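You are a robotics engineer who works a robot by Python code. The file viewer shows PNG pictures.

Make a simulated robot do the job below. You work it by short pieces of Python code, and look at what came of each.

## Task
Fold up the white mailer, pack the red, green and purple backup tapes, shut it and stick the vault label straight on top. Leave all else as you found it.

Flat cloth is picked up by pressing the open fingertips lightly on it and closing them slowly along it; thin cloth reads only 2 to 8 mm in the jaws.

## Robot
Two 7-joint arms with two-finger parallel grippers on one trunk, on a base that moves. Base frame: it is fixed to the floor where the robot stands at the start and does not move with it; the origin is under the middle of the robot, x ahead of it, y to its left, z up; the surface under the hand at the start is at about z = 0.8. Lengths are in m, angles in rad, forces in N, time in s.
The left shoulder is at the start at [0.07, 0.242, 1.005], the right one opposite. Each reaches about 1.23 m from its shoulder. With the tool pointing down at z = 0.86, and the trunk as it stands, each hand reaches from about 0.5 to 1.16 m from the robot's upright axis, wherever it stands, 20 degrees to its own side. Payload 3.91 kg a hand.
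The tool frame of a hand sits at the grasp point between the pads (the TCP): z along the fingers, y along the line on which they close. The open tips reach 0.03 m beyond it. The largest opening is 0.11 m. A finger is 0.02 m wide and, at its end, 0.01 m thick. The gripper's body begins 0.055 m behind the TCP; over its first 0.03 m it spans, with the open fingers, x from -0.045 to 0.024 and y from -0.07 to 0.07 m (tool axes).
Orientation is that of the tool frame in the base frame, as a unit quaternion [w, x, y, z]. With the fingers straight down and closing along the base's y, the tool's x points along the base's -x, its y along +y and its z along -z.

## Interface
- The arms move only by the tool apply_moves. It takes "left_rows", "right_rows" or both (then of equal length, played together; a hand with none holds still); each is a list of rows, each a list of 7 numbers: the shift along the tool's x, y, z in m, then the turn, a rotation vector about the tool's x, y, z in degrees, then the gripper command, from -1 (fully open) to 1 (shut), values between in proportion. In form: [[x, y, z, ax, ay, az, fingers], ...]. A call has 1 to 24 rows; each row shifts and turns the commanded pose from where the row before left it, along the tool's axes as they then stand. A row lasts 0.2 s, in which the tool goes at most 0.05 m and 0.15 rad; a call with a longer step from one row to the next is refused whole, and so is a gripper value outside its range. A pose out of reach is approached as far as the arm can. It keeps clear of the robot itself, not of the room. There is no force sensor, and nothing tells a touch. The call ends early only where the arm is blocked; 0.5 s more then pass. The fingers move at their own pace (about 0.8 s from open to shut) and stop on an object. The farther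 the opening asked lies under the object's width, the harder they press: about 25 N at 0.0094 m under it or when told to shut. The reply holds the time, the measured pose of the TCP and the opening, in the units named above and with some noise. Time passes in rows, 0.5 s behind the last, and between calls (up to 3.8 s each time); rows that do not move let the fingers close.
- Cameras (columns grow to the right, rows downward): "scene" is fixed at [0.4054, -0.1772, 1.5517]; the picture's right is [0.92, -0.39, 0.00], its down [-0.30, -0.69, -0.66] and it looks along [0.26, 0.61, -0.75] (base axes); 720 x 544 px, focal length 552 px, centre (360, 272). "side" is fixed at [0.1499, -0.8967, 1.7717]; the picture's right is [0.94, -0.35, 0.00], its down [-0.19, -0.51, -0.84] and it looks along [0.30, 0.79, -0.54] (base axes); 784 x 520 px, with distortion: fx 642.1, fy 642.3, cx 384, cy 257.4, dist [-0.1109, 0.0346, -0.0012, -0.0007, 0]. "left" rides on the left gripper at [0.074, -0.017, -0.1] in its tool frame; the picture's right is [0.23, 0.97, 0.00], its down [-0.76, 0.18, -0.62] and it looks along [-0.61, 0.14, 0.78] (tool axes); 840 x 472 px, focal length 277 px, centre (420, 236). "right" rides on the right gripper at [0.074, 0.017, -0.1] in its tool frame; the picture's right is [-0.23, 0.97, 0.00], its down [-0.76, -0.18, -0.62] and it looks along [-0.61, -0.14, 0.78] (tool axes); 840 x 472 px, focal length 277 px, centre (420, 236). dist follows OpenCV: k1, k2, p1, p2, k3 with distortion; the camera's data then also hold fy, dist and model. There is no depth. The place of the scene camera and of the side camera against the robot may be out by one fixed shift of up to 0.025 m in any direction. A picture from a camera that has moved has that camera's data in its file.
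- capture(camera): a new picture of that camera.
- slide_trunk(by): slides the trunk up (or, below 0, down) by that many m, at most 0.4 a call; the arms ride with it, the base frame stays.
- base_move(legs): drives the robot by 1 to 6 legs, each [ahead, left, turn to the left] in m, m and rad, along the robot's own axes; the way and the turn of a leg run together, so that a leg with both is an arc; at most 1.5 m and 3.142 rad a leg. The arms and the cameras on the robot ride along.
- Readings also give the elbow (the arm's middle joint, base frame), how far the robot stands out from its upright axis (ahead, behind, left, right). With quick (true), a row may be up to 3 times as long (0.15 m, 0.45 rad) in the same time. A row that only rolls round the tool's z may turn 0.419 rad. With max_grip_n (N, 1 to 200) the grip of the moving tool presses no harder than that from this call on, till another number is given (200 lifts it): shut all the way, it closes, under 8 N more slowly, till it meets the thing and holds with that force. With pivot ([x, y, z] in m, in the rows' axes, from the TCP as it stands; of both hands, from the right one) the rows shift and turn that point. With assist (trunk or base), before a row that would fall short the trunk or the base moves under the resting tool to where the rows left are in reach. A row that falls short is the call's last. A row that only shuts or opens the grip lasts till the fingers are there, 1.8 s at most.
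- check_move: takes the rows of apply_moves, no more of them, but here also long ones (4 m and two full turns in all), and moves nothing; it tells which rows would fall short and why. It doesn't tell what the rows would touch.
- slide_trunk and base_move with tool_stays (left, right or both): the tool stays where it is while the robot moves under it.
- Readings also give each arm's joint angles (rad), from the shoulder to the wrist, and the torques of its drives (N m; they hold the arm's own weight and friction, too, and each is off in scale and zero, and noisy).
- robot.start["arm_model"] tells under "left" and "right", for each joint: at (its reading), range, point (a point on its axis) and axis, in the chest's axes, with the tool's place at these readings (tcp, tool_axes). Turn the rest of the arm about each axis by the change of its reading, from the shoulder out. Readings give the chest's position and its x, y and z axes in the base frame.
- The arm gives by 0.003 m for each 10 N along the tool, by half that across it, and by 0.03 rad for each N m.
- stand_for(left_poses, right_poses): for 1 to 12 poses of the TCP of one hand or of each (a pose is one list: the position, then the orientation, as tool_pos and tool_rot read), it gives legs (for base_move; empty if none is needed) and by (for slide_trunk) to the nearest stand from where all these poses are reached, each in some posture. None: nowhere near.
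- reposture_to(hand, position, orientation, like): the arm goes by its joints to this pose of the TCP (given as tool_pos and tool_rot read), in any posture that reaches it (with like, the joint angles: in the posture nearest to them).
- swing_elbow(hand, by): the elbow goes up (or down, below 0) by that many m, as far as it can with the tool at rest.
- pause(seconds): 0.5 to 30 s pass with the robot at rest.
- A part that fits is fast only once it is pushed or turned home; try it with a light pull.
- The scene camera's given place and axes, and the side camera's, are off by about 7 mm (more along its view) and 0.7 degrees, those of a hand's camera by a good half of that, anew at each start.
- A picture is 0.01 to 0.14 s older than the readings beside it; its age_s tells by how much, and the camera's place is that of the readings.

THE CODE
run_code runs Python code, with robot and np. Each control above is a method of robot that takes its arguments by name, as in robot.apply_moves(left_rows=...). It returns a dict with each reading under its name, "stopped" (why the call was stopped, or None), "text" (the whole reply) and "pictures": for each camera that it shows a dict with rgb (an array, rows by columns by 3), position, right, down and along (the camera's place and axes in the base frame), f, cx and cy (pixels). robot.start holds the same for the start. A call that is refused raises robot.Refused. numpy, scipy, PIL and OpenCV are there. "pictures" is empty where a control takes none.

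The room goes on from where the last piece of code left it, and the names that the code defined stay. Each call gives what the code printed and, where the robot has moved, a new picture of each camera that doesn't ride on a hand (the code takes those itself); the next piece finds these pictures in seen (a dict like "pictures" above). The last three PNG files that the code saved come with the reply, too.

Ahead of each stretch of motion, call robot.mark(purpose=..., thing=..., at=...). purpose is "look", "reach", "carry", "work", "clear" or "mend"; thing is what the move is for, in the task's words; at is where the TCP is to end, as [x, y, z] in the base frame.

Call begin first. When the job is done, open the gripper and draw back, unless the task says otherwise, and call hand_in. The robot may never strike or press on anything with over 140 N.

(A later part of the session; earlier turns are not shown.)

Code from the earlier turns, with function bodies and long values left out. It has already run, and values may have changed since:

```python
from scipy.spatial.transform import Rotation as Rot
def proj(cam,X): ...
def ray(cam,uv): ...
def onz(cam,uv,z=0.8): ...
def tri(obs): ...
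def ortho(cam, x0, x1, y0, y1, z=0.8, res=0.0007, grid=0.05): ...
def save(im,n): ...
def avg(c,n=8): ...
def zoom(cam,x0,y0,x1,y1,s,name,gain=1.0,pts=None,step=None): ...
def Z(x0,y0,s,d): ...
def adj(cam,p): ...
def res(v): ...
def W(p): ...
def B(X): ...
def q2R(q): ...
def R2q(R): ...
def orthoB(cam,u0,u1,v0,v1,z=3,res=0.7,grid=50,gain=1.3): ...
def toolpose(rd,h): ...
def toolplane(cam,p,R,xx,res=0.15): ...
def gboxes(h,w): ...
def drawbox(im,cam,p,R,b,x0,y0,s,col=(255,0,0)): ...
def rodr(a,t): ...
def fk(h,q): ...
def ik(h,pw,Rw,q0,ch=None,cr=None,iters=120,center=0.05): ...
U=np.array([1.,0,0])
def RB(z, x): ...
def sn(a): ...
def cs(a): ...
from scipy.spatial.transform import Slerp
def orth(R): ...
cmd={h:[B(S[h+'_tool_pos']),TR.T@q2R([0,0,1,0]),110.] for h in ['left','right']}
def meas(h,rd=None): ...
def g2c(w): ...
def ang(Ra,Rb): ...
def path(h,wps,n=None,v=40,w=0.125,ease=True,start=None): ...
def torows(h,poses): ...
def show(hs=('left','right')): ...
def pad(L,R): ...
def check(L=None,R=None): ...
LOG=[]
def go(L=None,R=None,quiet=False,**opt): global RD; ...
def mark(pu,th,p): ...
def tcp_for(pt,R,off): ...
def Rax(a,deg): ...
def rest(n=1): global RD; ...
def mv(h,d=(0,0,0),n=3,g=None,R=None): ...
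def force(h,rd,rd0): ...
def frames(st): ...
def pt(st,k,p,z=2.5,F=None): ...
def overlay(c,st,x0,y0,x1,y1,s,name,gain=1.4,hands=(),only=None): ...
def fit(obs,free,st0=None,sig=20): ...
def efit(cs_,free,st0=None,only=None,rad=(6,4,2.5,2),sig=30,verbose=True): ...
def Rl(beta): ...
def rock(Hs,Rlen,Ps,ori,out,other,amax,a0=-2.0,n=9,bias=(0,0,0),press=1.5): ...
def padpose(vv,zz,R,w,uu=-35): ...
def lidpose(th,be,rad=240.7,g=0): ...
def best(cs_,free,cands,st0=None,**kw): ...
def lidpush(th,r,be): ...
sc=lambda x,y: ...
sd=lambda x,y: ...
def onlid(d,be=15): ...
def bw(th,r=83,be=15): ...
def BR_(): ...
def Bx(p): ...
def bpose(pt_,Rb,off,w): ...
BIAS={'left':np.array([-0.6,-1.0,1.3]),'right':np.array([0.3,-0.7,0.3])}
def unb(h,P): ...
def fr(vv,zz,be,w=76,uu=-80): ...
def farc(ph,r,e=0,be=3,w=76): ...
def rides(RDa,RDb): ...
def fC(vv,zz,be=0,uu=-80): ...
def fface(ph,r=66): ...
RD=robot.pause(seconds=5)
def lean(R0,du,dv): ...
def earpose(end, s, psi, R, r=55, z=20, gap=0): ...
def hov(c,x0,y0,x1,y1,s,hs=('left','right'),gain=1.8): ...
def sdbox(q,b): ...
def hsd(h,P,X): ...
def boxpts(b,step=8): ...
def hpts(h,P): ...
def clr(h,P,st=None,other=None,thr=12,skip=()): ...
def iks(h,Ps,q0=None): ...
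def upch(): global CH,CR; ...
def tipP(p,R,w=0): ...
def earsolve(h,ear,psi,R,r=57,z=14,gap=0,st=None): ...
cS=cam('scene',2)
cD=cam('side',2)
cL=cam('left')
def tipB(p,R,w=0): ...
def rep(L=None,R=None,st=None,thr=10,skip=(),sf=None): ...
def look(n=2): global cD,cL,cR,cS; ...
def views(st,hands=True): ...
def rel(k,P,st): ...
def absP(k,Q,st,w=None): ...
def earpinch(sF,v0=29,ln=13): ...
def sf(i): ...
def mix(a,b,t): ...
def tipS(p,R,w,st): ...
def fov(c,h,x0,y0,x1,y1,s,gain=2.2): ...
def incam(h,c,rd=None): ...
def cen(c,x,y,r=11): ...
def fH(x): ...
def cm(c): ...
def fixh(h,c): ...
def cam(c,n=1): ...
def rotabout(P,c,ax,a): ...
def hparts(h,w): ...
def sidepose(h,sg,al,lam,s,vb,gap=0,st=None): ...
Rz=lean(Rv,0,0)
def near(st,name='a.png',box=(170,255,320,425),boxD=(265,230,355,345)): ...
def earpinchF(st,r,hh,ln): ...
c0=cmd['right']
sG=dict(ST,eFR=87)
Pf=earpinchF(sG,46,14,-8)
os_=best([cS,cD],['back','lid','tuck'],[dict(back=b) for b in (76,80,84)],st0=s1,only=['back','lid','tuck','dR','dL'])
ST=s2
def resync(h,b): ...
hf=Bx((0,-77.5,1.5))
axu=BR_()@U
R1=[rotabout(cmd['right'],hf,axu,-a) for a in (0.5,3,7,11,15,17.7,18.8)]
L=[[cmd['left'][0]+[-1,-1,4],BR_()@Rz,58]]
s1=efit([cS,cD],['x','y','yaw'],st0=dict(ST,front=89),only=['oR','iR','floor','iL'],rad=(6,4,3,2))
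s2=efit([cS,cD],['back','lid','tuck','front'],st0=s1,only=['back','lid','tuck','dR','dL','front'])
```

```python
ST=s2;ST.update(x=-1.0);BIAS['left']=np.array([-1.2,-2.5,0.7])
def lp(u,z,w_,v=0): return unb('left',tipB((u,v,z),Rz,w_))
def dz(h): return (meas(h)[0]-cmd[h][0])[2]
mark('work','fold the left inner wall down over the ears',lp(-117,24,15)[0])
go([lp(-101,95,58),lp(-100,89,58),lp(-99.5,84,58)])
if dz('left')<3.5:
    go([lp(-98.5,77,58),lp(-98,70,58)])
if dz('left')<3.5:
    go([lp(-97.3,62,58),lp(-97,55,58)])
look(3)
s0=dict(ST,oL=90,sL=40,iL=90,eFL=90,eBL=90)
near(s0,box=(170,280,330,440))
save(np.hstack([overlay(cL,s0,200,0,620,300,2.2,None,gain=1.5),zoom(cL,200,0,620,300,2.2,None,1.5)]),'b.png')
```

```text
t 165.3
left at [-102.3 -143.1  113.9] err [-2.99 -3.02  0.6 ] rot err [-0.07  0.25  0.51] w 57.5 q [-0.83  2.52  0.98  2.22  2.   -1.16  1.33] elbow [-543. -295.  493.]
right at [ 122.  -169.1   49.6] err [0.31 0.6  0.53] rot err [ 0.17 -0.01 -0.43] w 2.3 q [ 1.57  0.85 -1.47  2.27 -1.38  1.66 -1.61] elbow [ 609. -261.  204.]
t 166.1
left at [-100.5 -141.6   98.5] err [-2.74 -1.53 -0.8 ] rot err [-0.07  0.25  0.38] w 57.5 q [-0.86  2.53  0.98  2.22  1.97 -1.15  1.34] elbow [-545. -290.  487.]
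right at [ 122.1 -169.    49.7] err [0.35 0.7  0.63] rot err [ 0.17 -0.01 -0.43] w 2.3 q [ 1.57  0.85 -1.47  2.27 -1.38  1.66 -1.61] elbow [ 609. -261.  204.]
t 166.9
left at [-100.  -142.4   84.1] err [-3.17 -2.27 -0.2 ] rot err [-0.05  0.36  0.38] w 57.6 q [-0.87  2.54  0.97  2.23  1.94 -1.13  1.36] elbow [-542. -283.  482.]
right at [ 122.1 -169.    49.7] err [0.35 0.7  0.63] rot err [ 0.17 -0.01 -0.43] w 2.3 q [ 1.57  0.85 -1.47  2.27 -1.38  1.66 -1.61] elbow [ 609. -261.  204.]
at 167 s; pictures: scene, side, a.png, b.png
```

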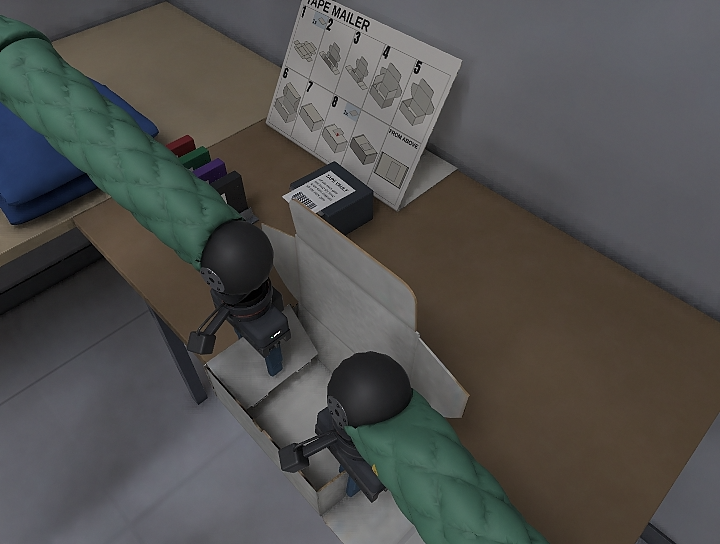

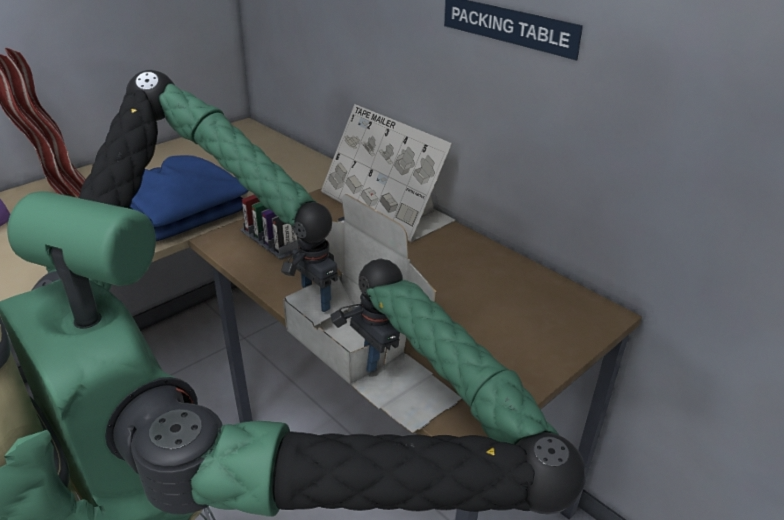

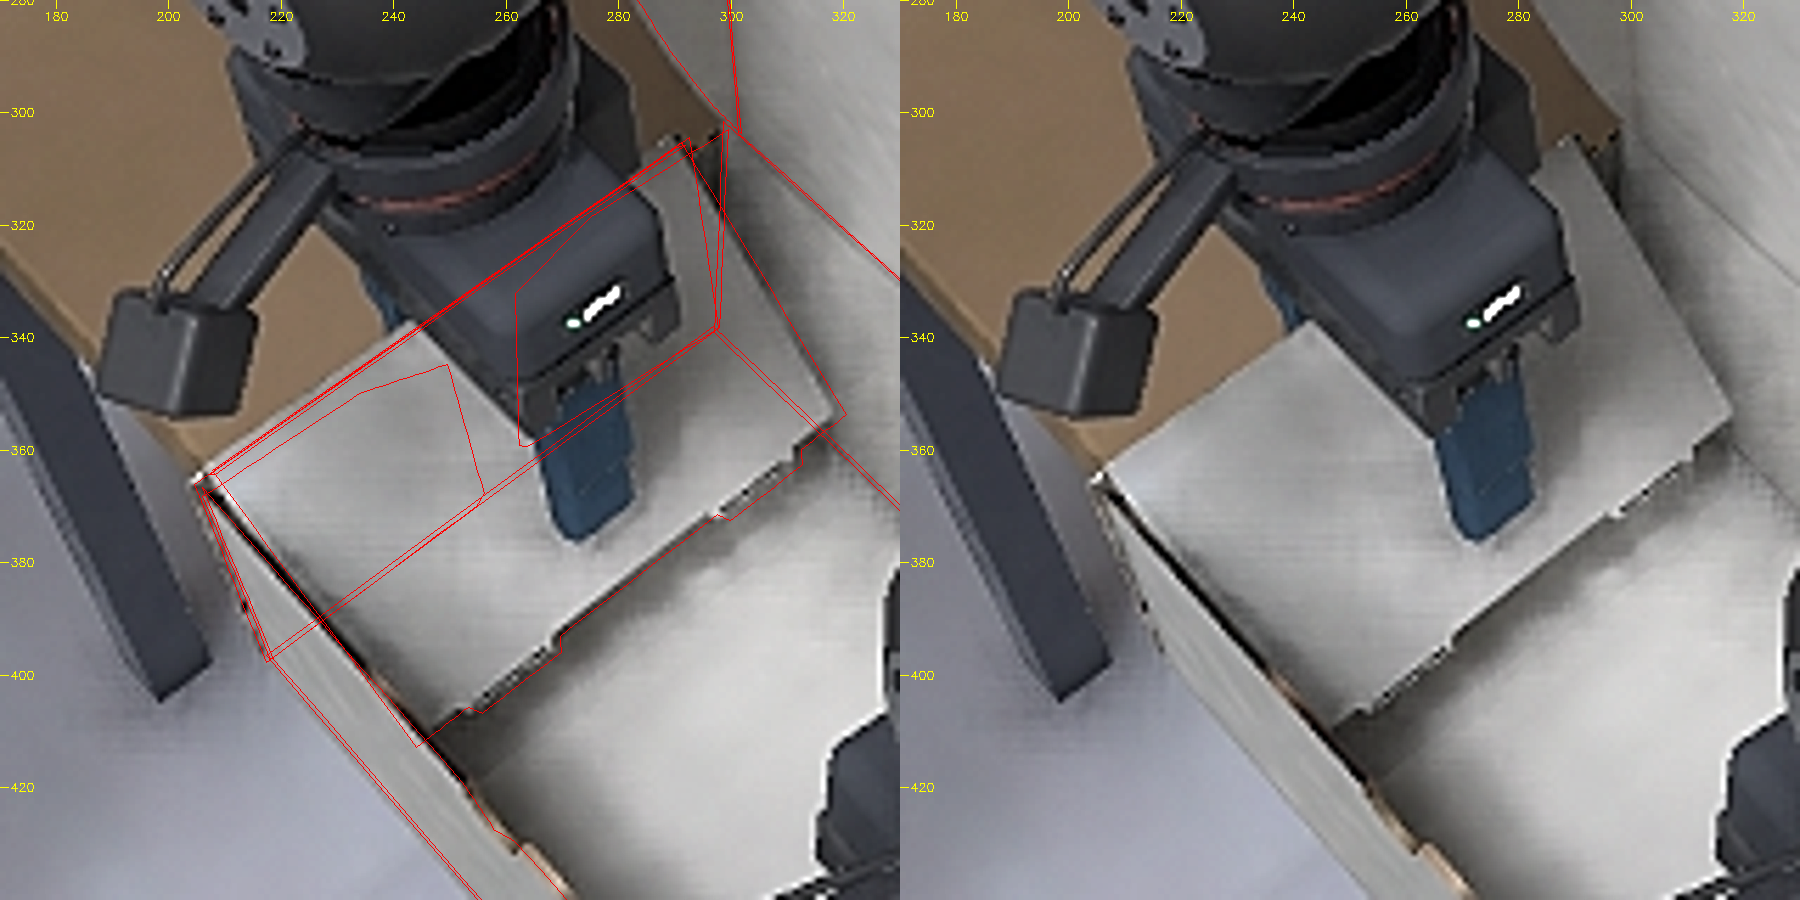

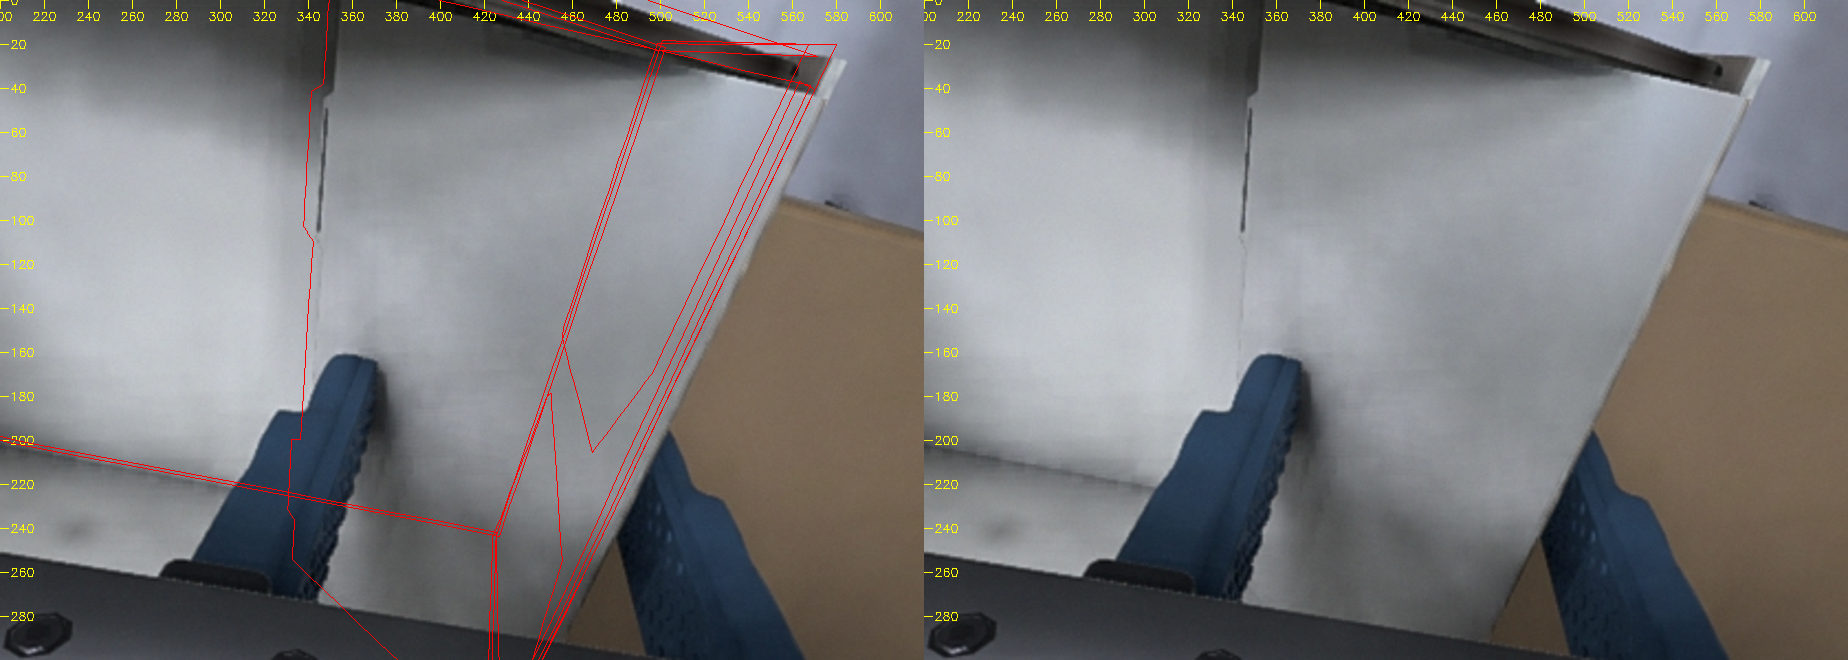

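```python
go([lp(-101,49,58),lp(-105,43,49),lp(-108.5,38,41),lp(-108.5,38,34)])
if dz('left')<3.5 and RD['left_width']<0.037:
    go([lp(-112,32,34),lp(-115,27,27),lp(-116.5,24,20),lp(-116.5,24,15)])
look(3)
s0=dict(ST,oL=90,sL=85,iL=92,eFL=90,eBL=90)
s0=efit([cS,cD],['x','y','yaw'],st0=s0,only=['oR','iR','floor','front'],rad=(4,3,2))
s0=efit([cS,cD],['back','lid','tuck'],st0=s0,only=['back','lid','tuck','dR','dL'])
near(s0,box=(170,280,330,440))
save(np.hstack([overlay(cL,s0,250,0,670,300,2.2,None,gain=1.8),zoom(cL,250,0,670,300,2.2,None,1.8)]),'b.png')
```

```text
t 168.1
left at [-109.9 -142.8   68.8] err [-1.61 -2.88  1.5 ] rot err [-0.02 -0.7   0.38] w 34.8 q [-0.88  2.52  0.94  2.24  1.91 -1.1   1.35] elbow [-548. -279.  472.]
right at [ 120.4 -169.1   49.3] err [-1.3   0.59  0.23] rot err [ 0.44  0.13 -0.8 ] w 2.5 q [ 1.57  0.85 -1.47  2.27 -1.39  1.65 -1.61] elbow [ 606. -262.  202.]
t 169.5
left at [-118.7 -142.7   55.8] err [-2.37 -2.92  2.5 ] rot err [-0.11 -0.56  0.15] w 17.4 q [-0.89  2.51  0.92  2.24  1.89 -1.09  1.35] elbow [-552. -280.  466.]
right at [ 120.2 -168.3   48.6] err [-1.55  1.33 -0.47] rot err [ 0.44  0.12 -1.03] w 2.5 q [ 1.57  0.85 -1.47  2.26 -1.39  1.65 -1.6 ] elbow [ 606. -262.  202.]
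{'x': -5.6, 'y': -146.0, 'yaw': 0.0} [63, 172] med 0.27
{'back': 82.3, 'lid': 7.1, 'tuck': 8.1} [109, 92] med 0.49
at 170 s; pictures: scene, side, a.png, b.png
```

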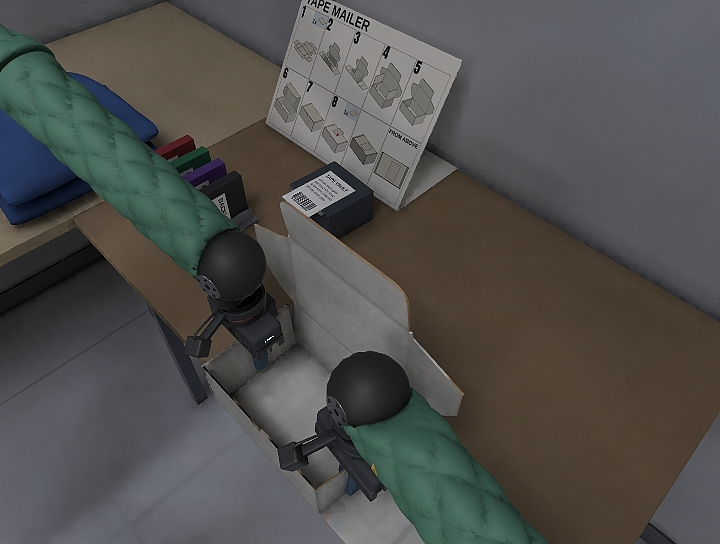

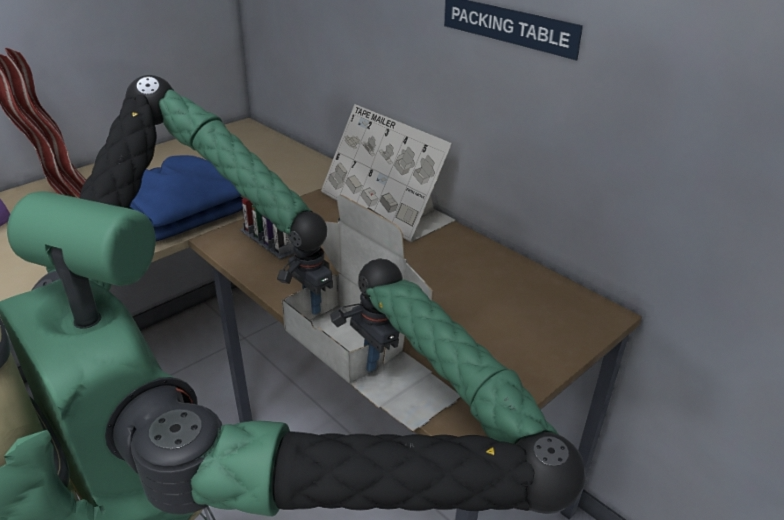

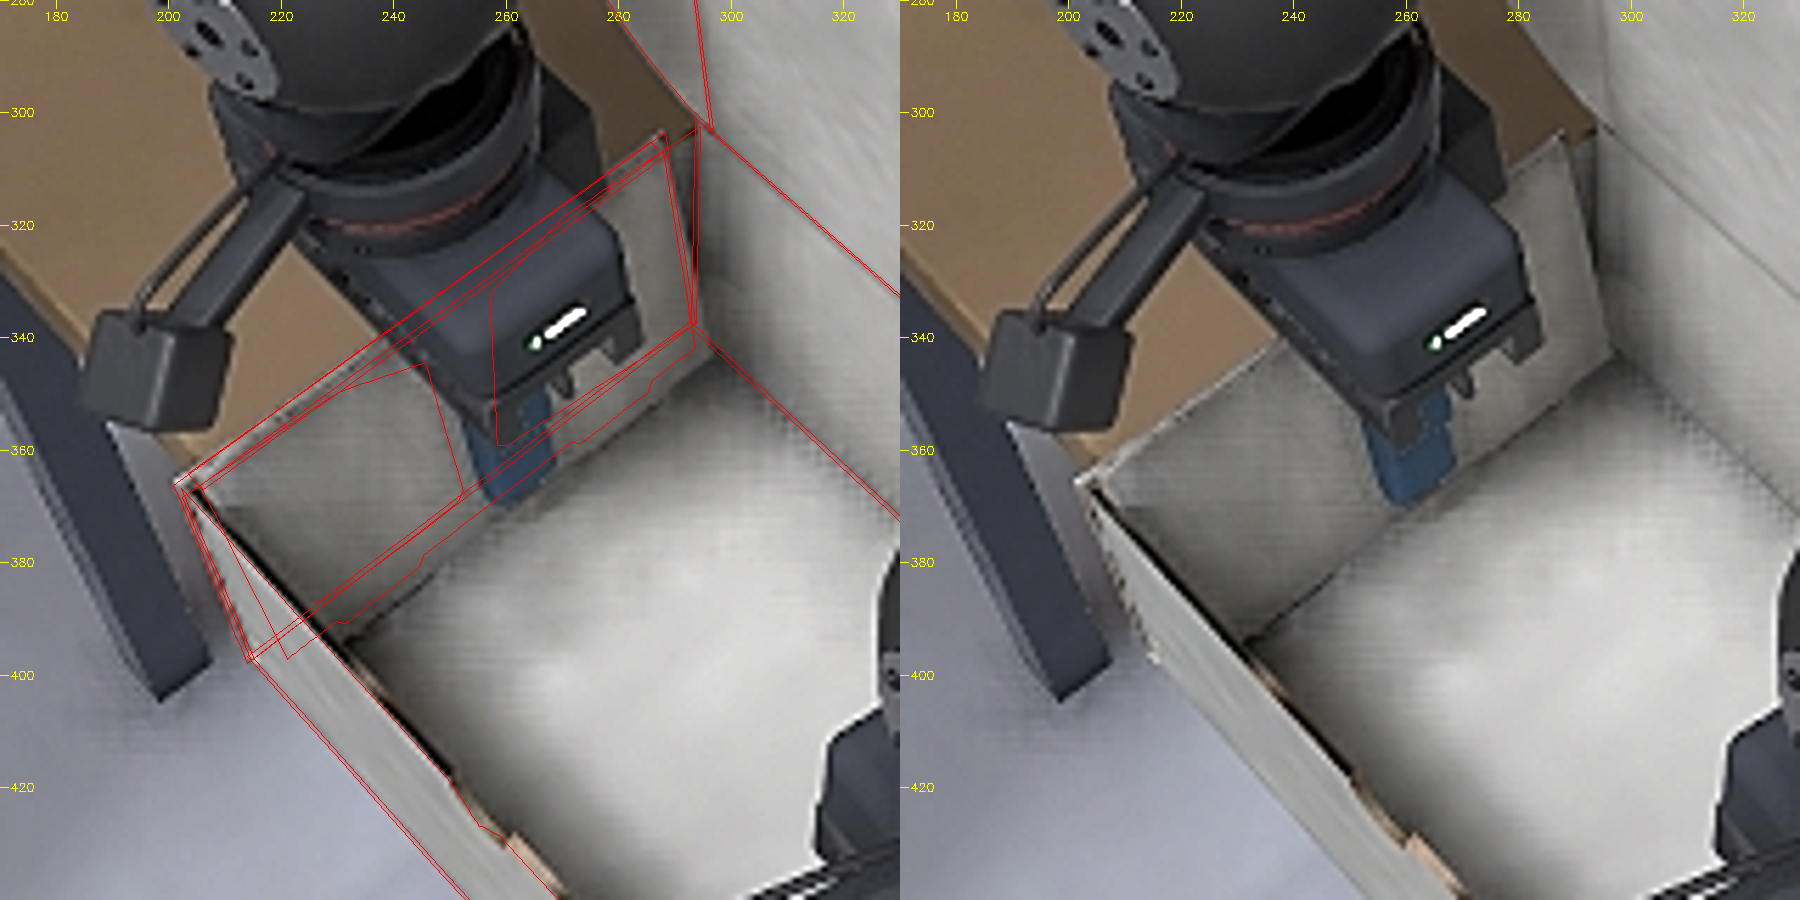

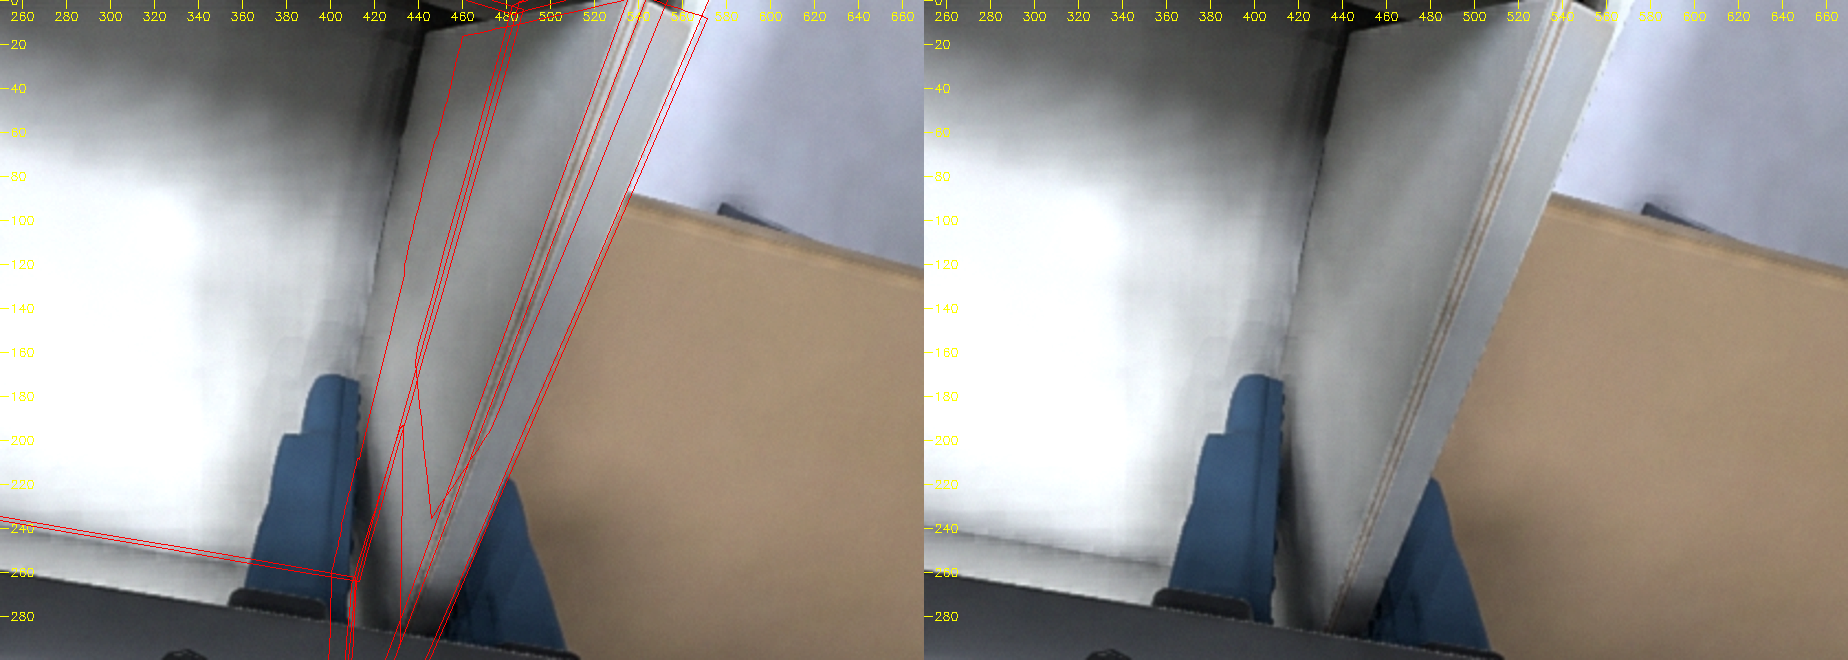

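```python
ST=s0
c=cmd['left'];Rq=BR_()@Rz
mark('work','press the left inner wall out against the ears',c[0]+[-3,0,0])
go([[c[0]+[-1,0,0],Rq,10],[c[0]+[-2.5,0,0],Rq,0],[c[0]+[-3,0,0],Rq,0],[c[0]+[-3,0,0],Rq,0]])
print(RD['text'])
look(3)
s0=dict(ST,oL=90,sL=88,iL=92)
near(s0,box=(170,280,330,440))
save(np.hstack([overlay(cL,s0,250,0,670,300,2.2,None,gain=1.8),zoom(cL,250,0,670,300,2.2,None,1.8)]),'b.png')
```

```text
t 171.4
left at [-121.9 -143.3   51.5] err [-2.6  -3.49 -1.8 ] rot err [0.02 0.11 0.01] w 8.8 q [-0.89  2.52  0.91  2.25  1.88 -1.09  1.36] elbow [-553. -281.  471.]
right at [ 120.1 -168.6   49.2] err [-1.57  1.01  0.13] rot err [ 0.19  0.06 -0.91] w 2.5 q [ 1.57  0.85 -1.47  2.27 -1.38  1.65 -1.61] elbow [ 606. -262.  202.]
clock: 171.4
left_tool_pos: [0.4351, 0.2906, 0.8515]
left_tool_rot: [0.0, -0.185, 0.983, 0.001]
left_width: 0.0088
left_joint angles: [-0.892, 2.515, 0.911, 2.25, 1.881, -1.087, 1.365]
left_joint torques: [34.19, 7.91, 13.98, -7.84, -0.23, -0.79, -0.16]
left_elbow: [0.1498, 0.6419, 1.271]
right_tool_pos: [0.4994, 0.0559, 0.8492]
right_tool_rot: [-0.068, -0.131, 0.989, -0.01]
right_width: 0.0025
right_joint angles: [1.567, 0.848, -1.471, 2.267, -1.384, 1.653, -1.606]
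right_joint torques: [35.52, 5.45, 11.15, 1.34, 0.78, 1.3, -0.4]
right_elbow: [0.5885, -0.4304, 1.0021]
left joints allow a turn about the tool's z of: [4.363, -1.571]
trunk travel left (down, up): [-0.446, 0.494]
robot x, y, heading: [-0.0654, -0.0182, 0.37]
stands out: [0.63, 0.27, 0.631, 0.707]
chest position: [-0.0542, -0.0137, 0.9997]
chest axes: [[0.9322, 0.3619, -0.0088], [-0.3619, 0.9322, 0.0005], [0.0084, 0.0027, 1.0]]
at 171 s; pictures: scene, side, a.png, b.png
```

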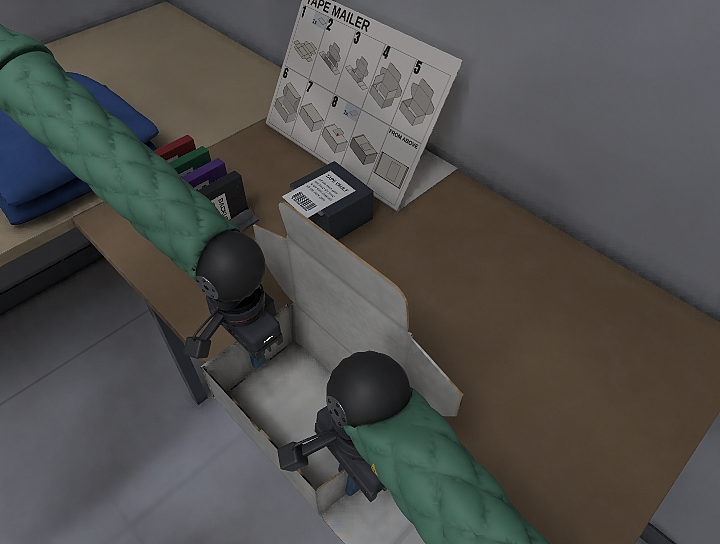

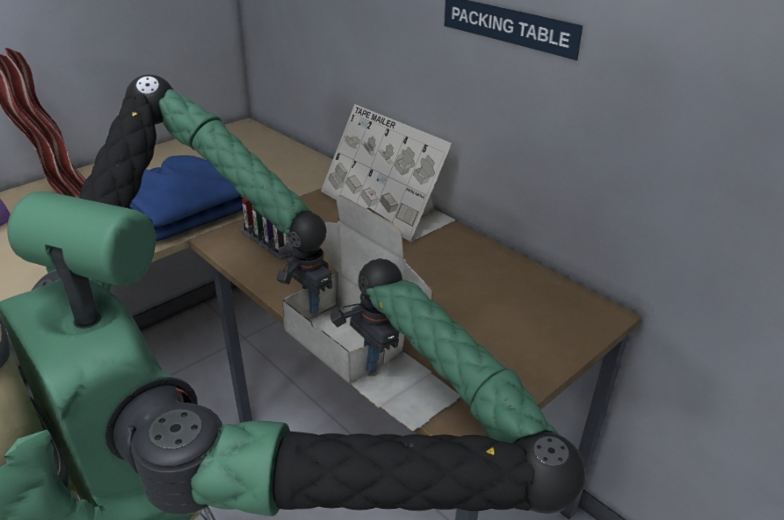

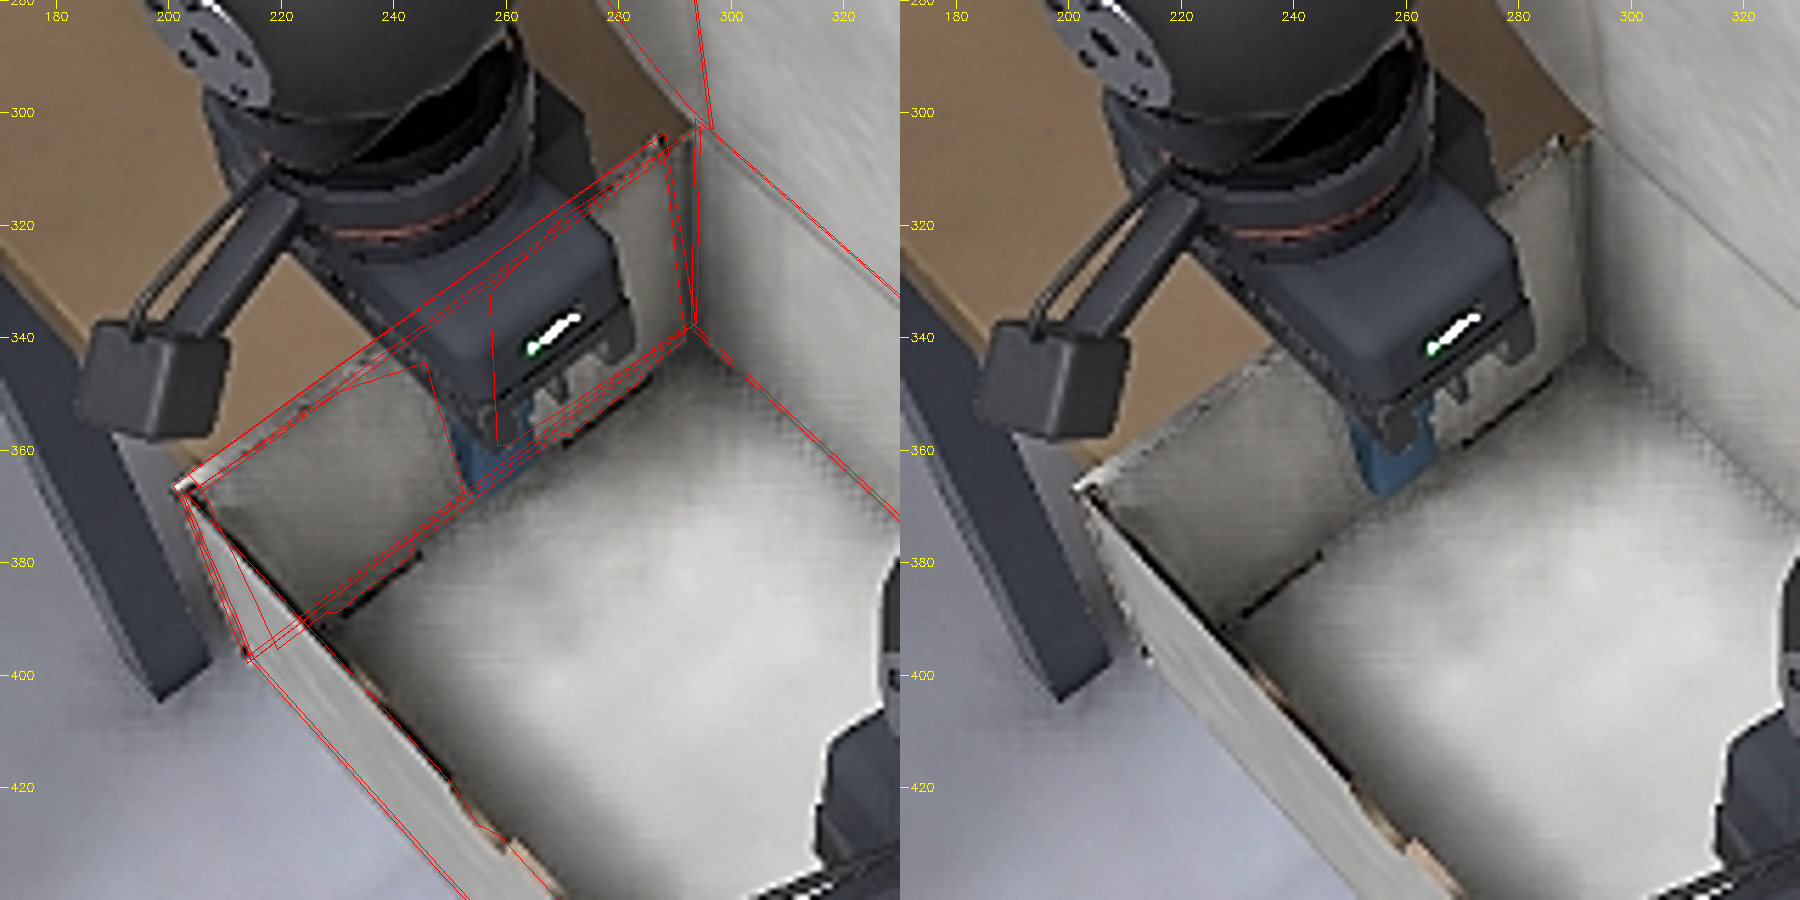

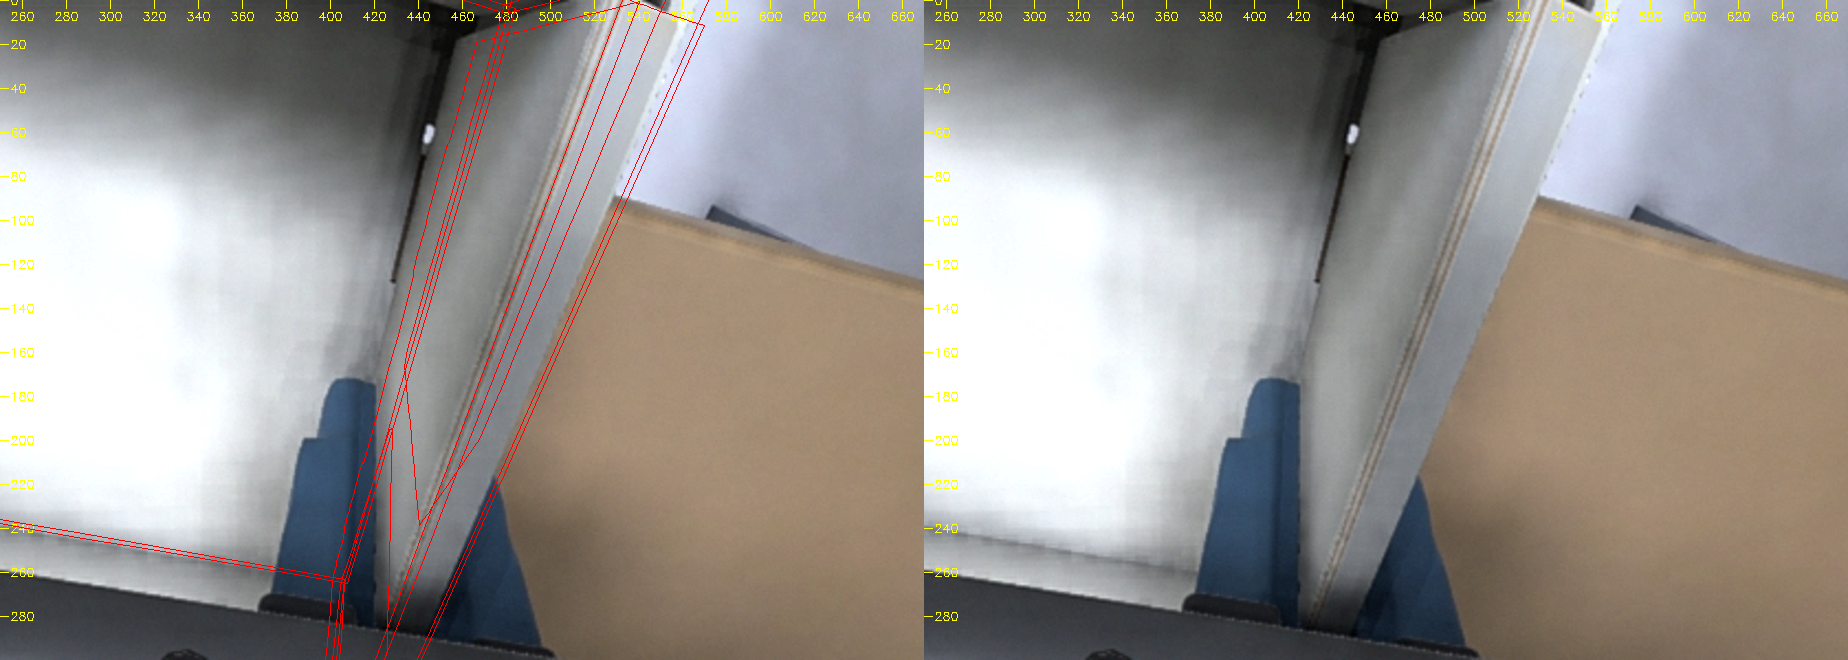

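```python
c=[x.copy() if hasattr(x,'copy') else x for x in cmd['left']];p=c[0]
mark('work','press the top of the left wall down so its tabs lock',p+[0,0,-18])
go([[p,Rq,11.5],[p+[0,0,-7],Rq,11.5],[p+[0,0,-13],Rq,11.5],[p+[0,0,-17],Rq,11.5],[p+[0,0,-19.5],Rq,11.5]])
c1=cam('left')
go([[p+[0,0,-16],Rq,11.5],[p+[0,0,-9],Rq,11.5],[p+[0,0,-6],Rq,30],[p+[0,0,-6],Rq,30]])
look(3)
near(s0,box=(170,280,330,440))
save(np.hstack([zoom(c1,250,0,670,300,2.2,None,gain=1.8),zoom(cL,250,0,670,300,2.2,None,1.8)]),'b.png')
```

```text
t 172.8
left at [-121.6 -141.7   38.7] err [-2.3  -1.89  4.9 ] rot err [-0.02 -0.11  0.25] w 12.3 q [-0.92  2.52  0.91  2.25  1.85 -1.08  1.38] elbow [-551. -273.  458.]
right at [ 120.1 -169.5   49.5] err [-1.58  0.16  0.43] rot err [ 0.42  0.04 -0.57] w 2.5 q [ 1.57  0.85 -1.47  2.27 -1.38  1.65 -1.61] elbow [ 606. -262.  202.]
t 173.9
left at [-121.9 -142.6   46.8] err [-2.66 -2.82 -0.5 ] rot err [-0.2   0.16  0.37] w 30.6 q [-0.9   2.51  0.91  2.25  1.87 -1.09  1.38] elbow [-551. -277.  467.]
right at [ 120.6 -169.6   49.5] err [-1.08  0.07  0.43] rot err [ 0.31  0.06 -0.57] w 2.5 q [ 1.57  0.85 -1.47  2.27 -1.38  1.66 -1.61] elbow [ 606. -267.  203.]
at 174 s; pictures: scene, side, a.png, b.png
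```

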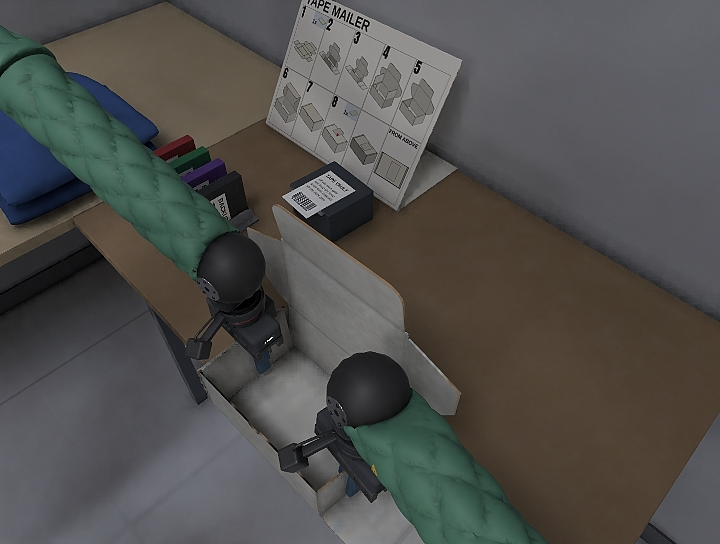

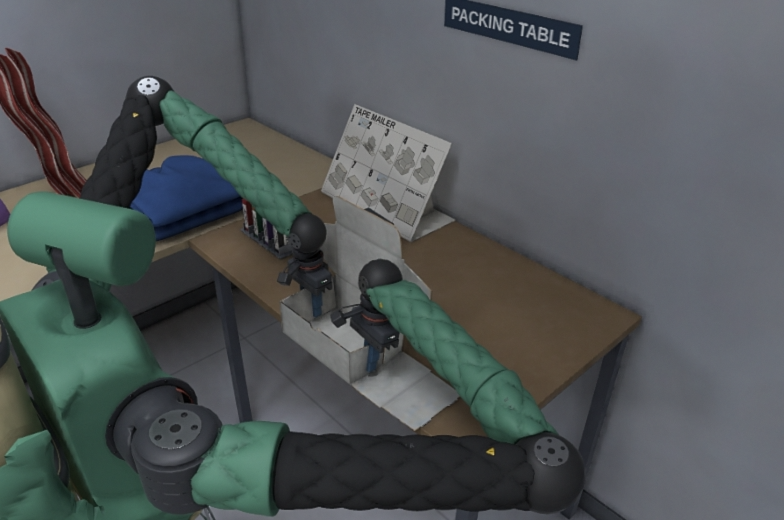

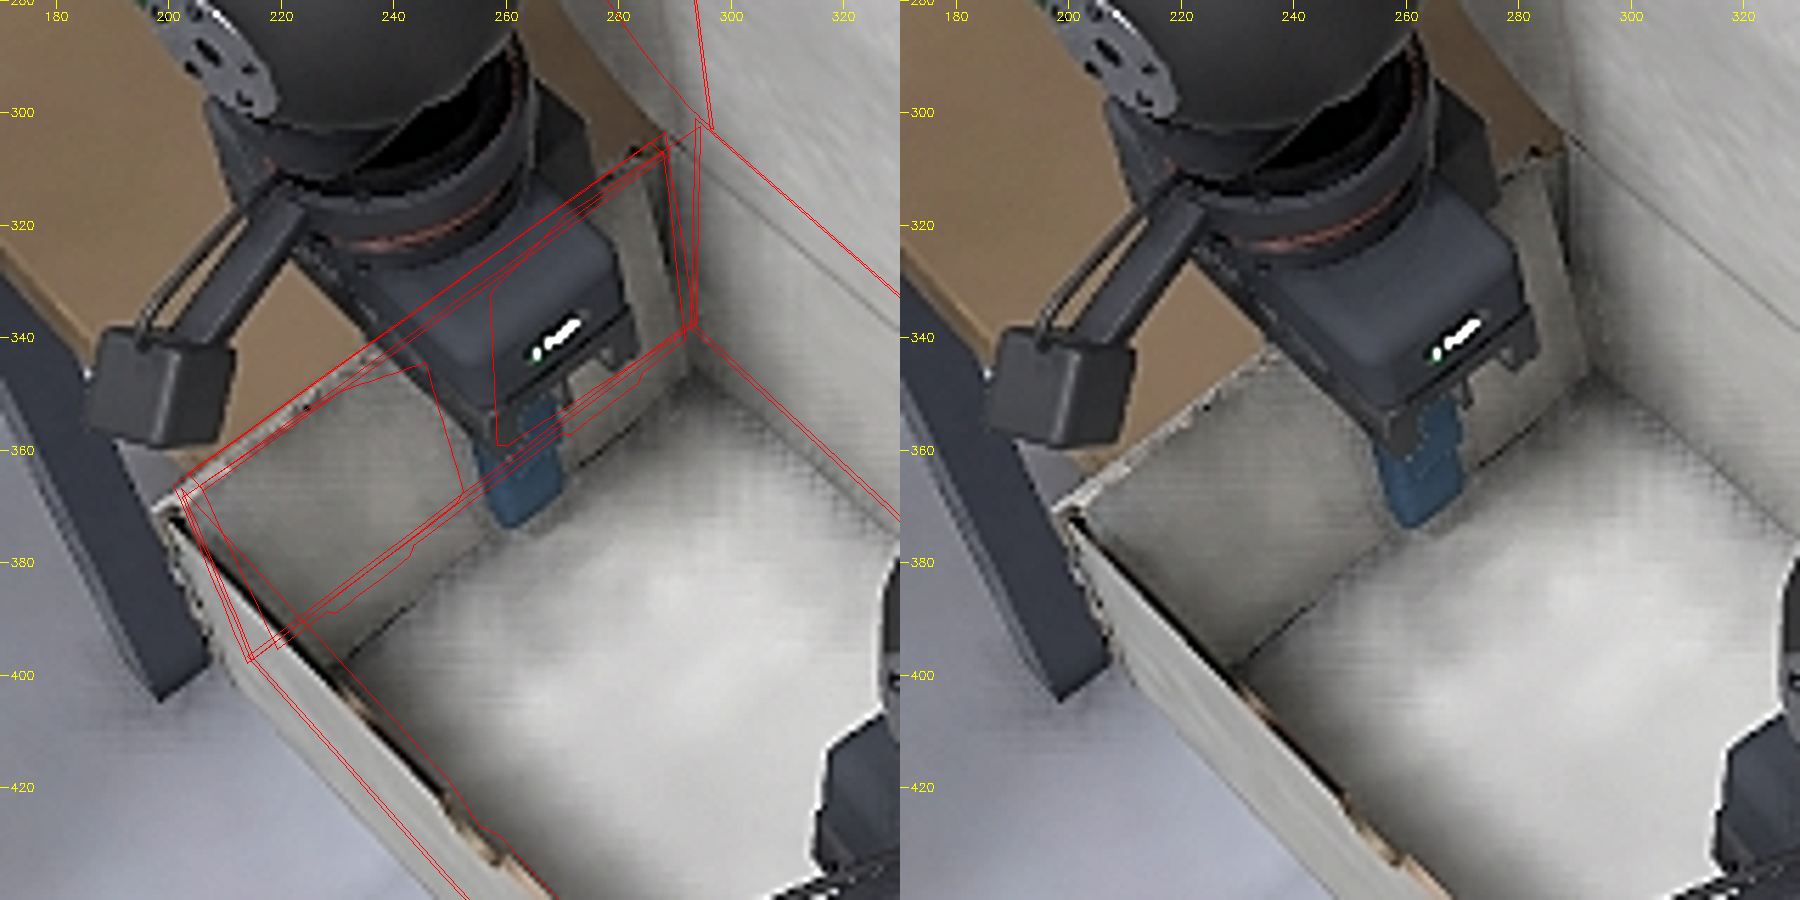

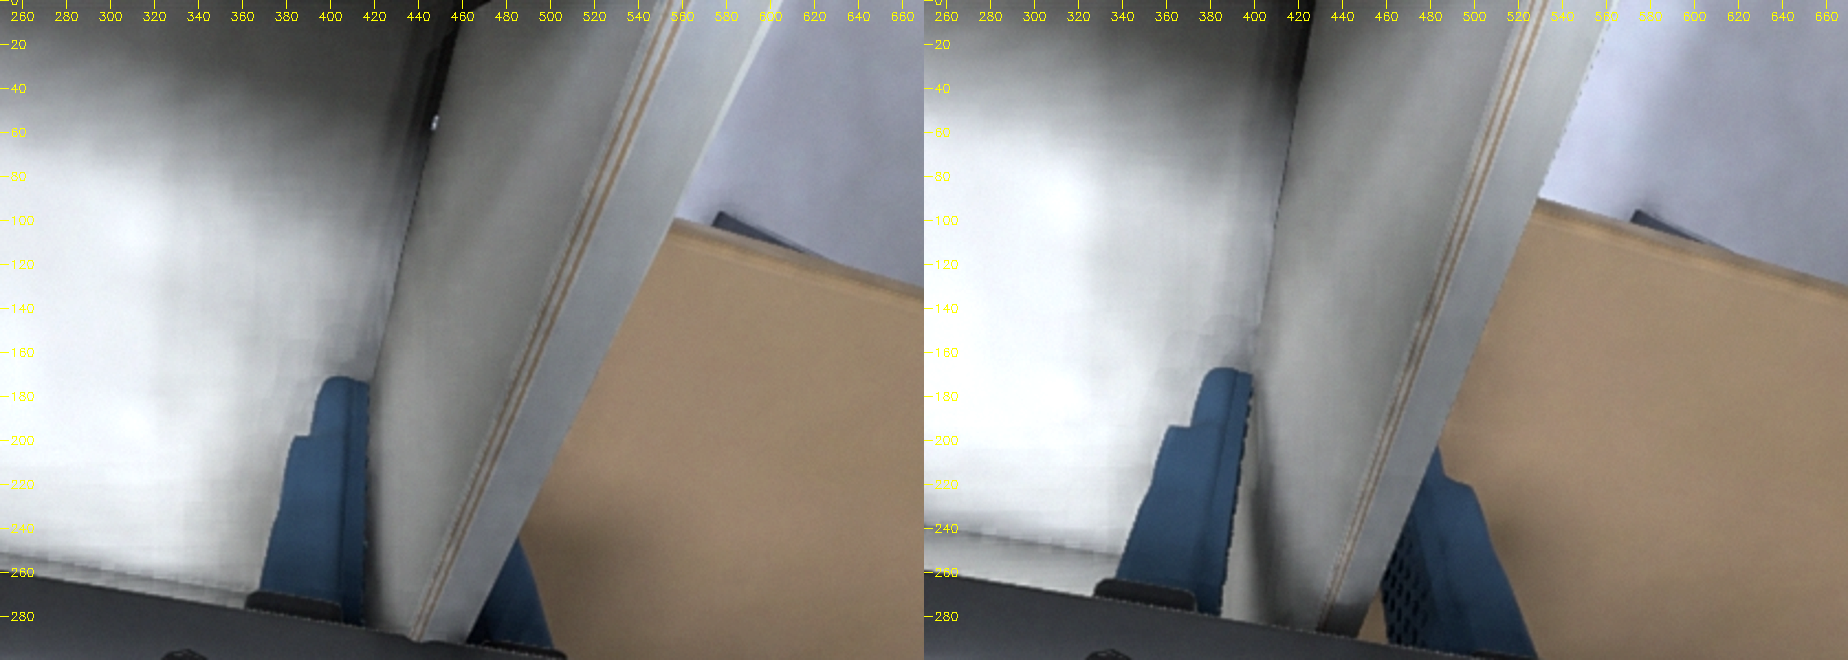

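```python
print([r['text'] for r in LOG[-8:] if 'lick' in r['text']], set(k for r in LOG[-8:] for k in r))
mark('work','press the left inner wall out against the ears and its top down',p+[0,0,-24])
go([[p+[0,0,-7],Rq,20],[p+[0,0,-8],Rq,11],[p+[0,0,-9],Rq,5.5],[p+[0,0,-9],Rq,5.5]])
c1=cam('left');S1=cam('scene',3)
go([[p+[0,0,-15],Rq,5.5],[p+[0,0,-20],Rq,5.5],[p+[0,0,-24],Rq,5.5]])
print(RD['text'][-400:])
look(3)
s0=efit([cS,cD],['x','y','yaw'],st0=dict(ST,oL=90,sL=88,iL=92),only=['oR','iR','floor','front'],rad=(6,4,3,2))
s0=efit([cS,cD],['back','lid','tuck'],st0=s0,only=['back','lid','tuck','dR','dL'])
save(np.hstack([zoom(S1,170,280,330,440,5.6,None,1.6),zoom(cS,170,280,330,440,5.6,None,1.6)]),'a.png')
save(np.hstack([zoom(c1,350,0,620,300,3.2,None,gain=1.8),zoom(cL,350,0,620,300,3.2,None,1.8)]),'b.png')
```

```text
[] {'clock', 'pictures', 'right_elbow', 'chest axes', "left joints allow a turn about the tool's z of", 'trunk travel left (down, up)', 'right_tool_rot', 'left_joint torques', 'robot x, y, heading', 'left_joint angles', 'stopped', 'right_joint angles', 'stands out', 'right_joint torques', 'chest position', 'left_tool_rot', 'right_tool_pos', 'text', 'left_width', 'right_width', 'left_tool_pos', 'left_elbow'}
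t 175.6
left at [-122.2 -141.3   46.8] err [-2.91 -1.54  2.5 ] rot err [-0.07  0.25  0.7 ] w 8.9 q [-0.9   2.52  0.91  2.25  1.87 -1.08  1.38] elbow [-551. -275.  469.]
right at [ 120.5 -169.7   49.4] err [-1.24 -0.08  0.33] rot err [ 0.31  0.06 -0.57] w 2.5 q [ 1.57  0.85 -1.47  2.27 -1.38  1.66 -1.61] elbow [ 606. -267.  203.]
t 176.5
left at [-123.4 -142.4   38.4] err [-4.08 -2.59  9.1 ] rot err [0.15 0.2  0.7 ] w 9.4 q [-0.91  2.52  0.9   2.25  1.85 -1.07  1.39] elbow [-548. -273.  462.]
right at [ 120.3 -169.8   49.4] err [-1.37 -0.13  0.33] rot err [ 0.17 -0.02 -0.56] w 2.5 q [ 1.57  0.85 -1.47  2.26 -1.38  1.66 -1.61] elbow [ 608. -264.  200.]
51, 11.67, 0.52, 0.38, 0.58, -0.4]
right_elbow: [0.5877, -0.4334, 1.0001]
left joints allow a turn about the tool's z of: [4.363, -1.571]
trunk travel left (down, up): [-0.446, 0.494]
robot x, y, heading: [-0.0654, -0.0182, 0.37]
stands out: [0.63, 0.27, 0.628, 0.707]
chest position: [-0.0556, -0.0143, 1.0013]
chest axes: [[0.9322, 0.3619, -0.0072], [-0.3619, 0.9322, 0.0008], [0.007, 0.0019, 1.0]]
{'x': -5.9, 'y': -150.8, 'yaw': 1.6} [53, 172] med 0.26
{'back': 83.6, 'lid': 6.5, 'tuck': 8.5} [96, 100] med 0.5
at 176 s; pictures: scene, side, a.png, b.png
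```

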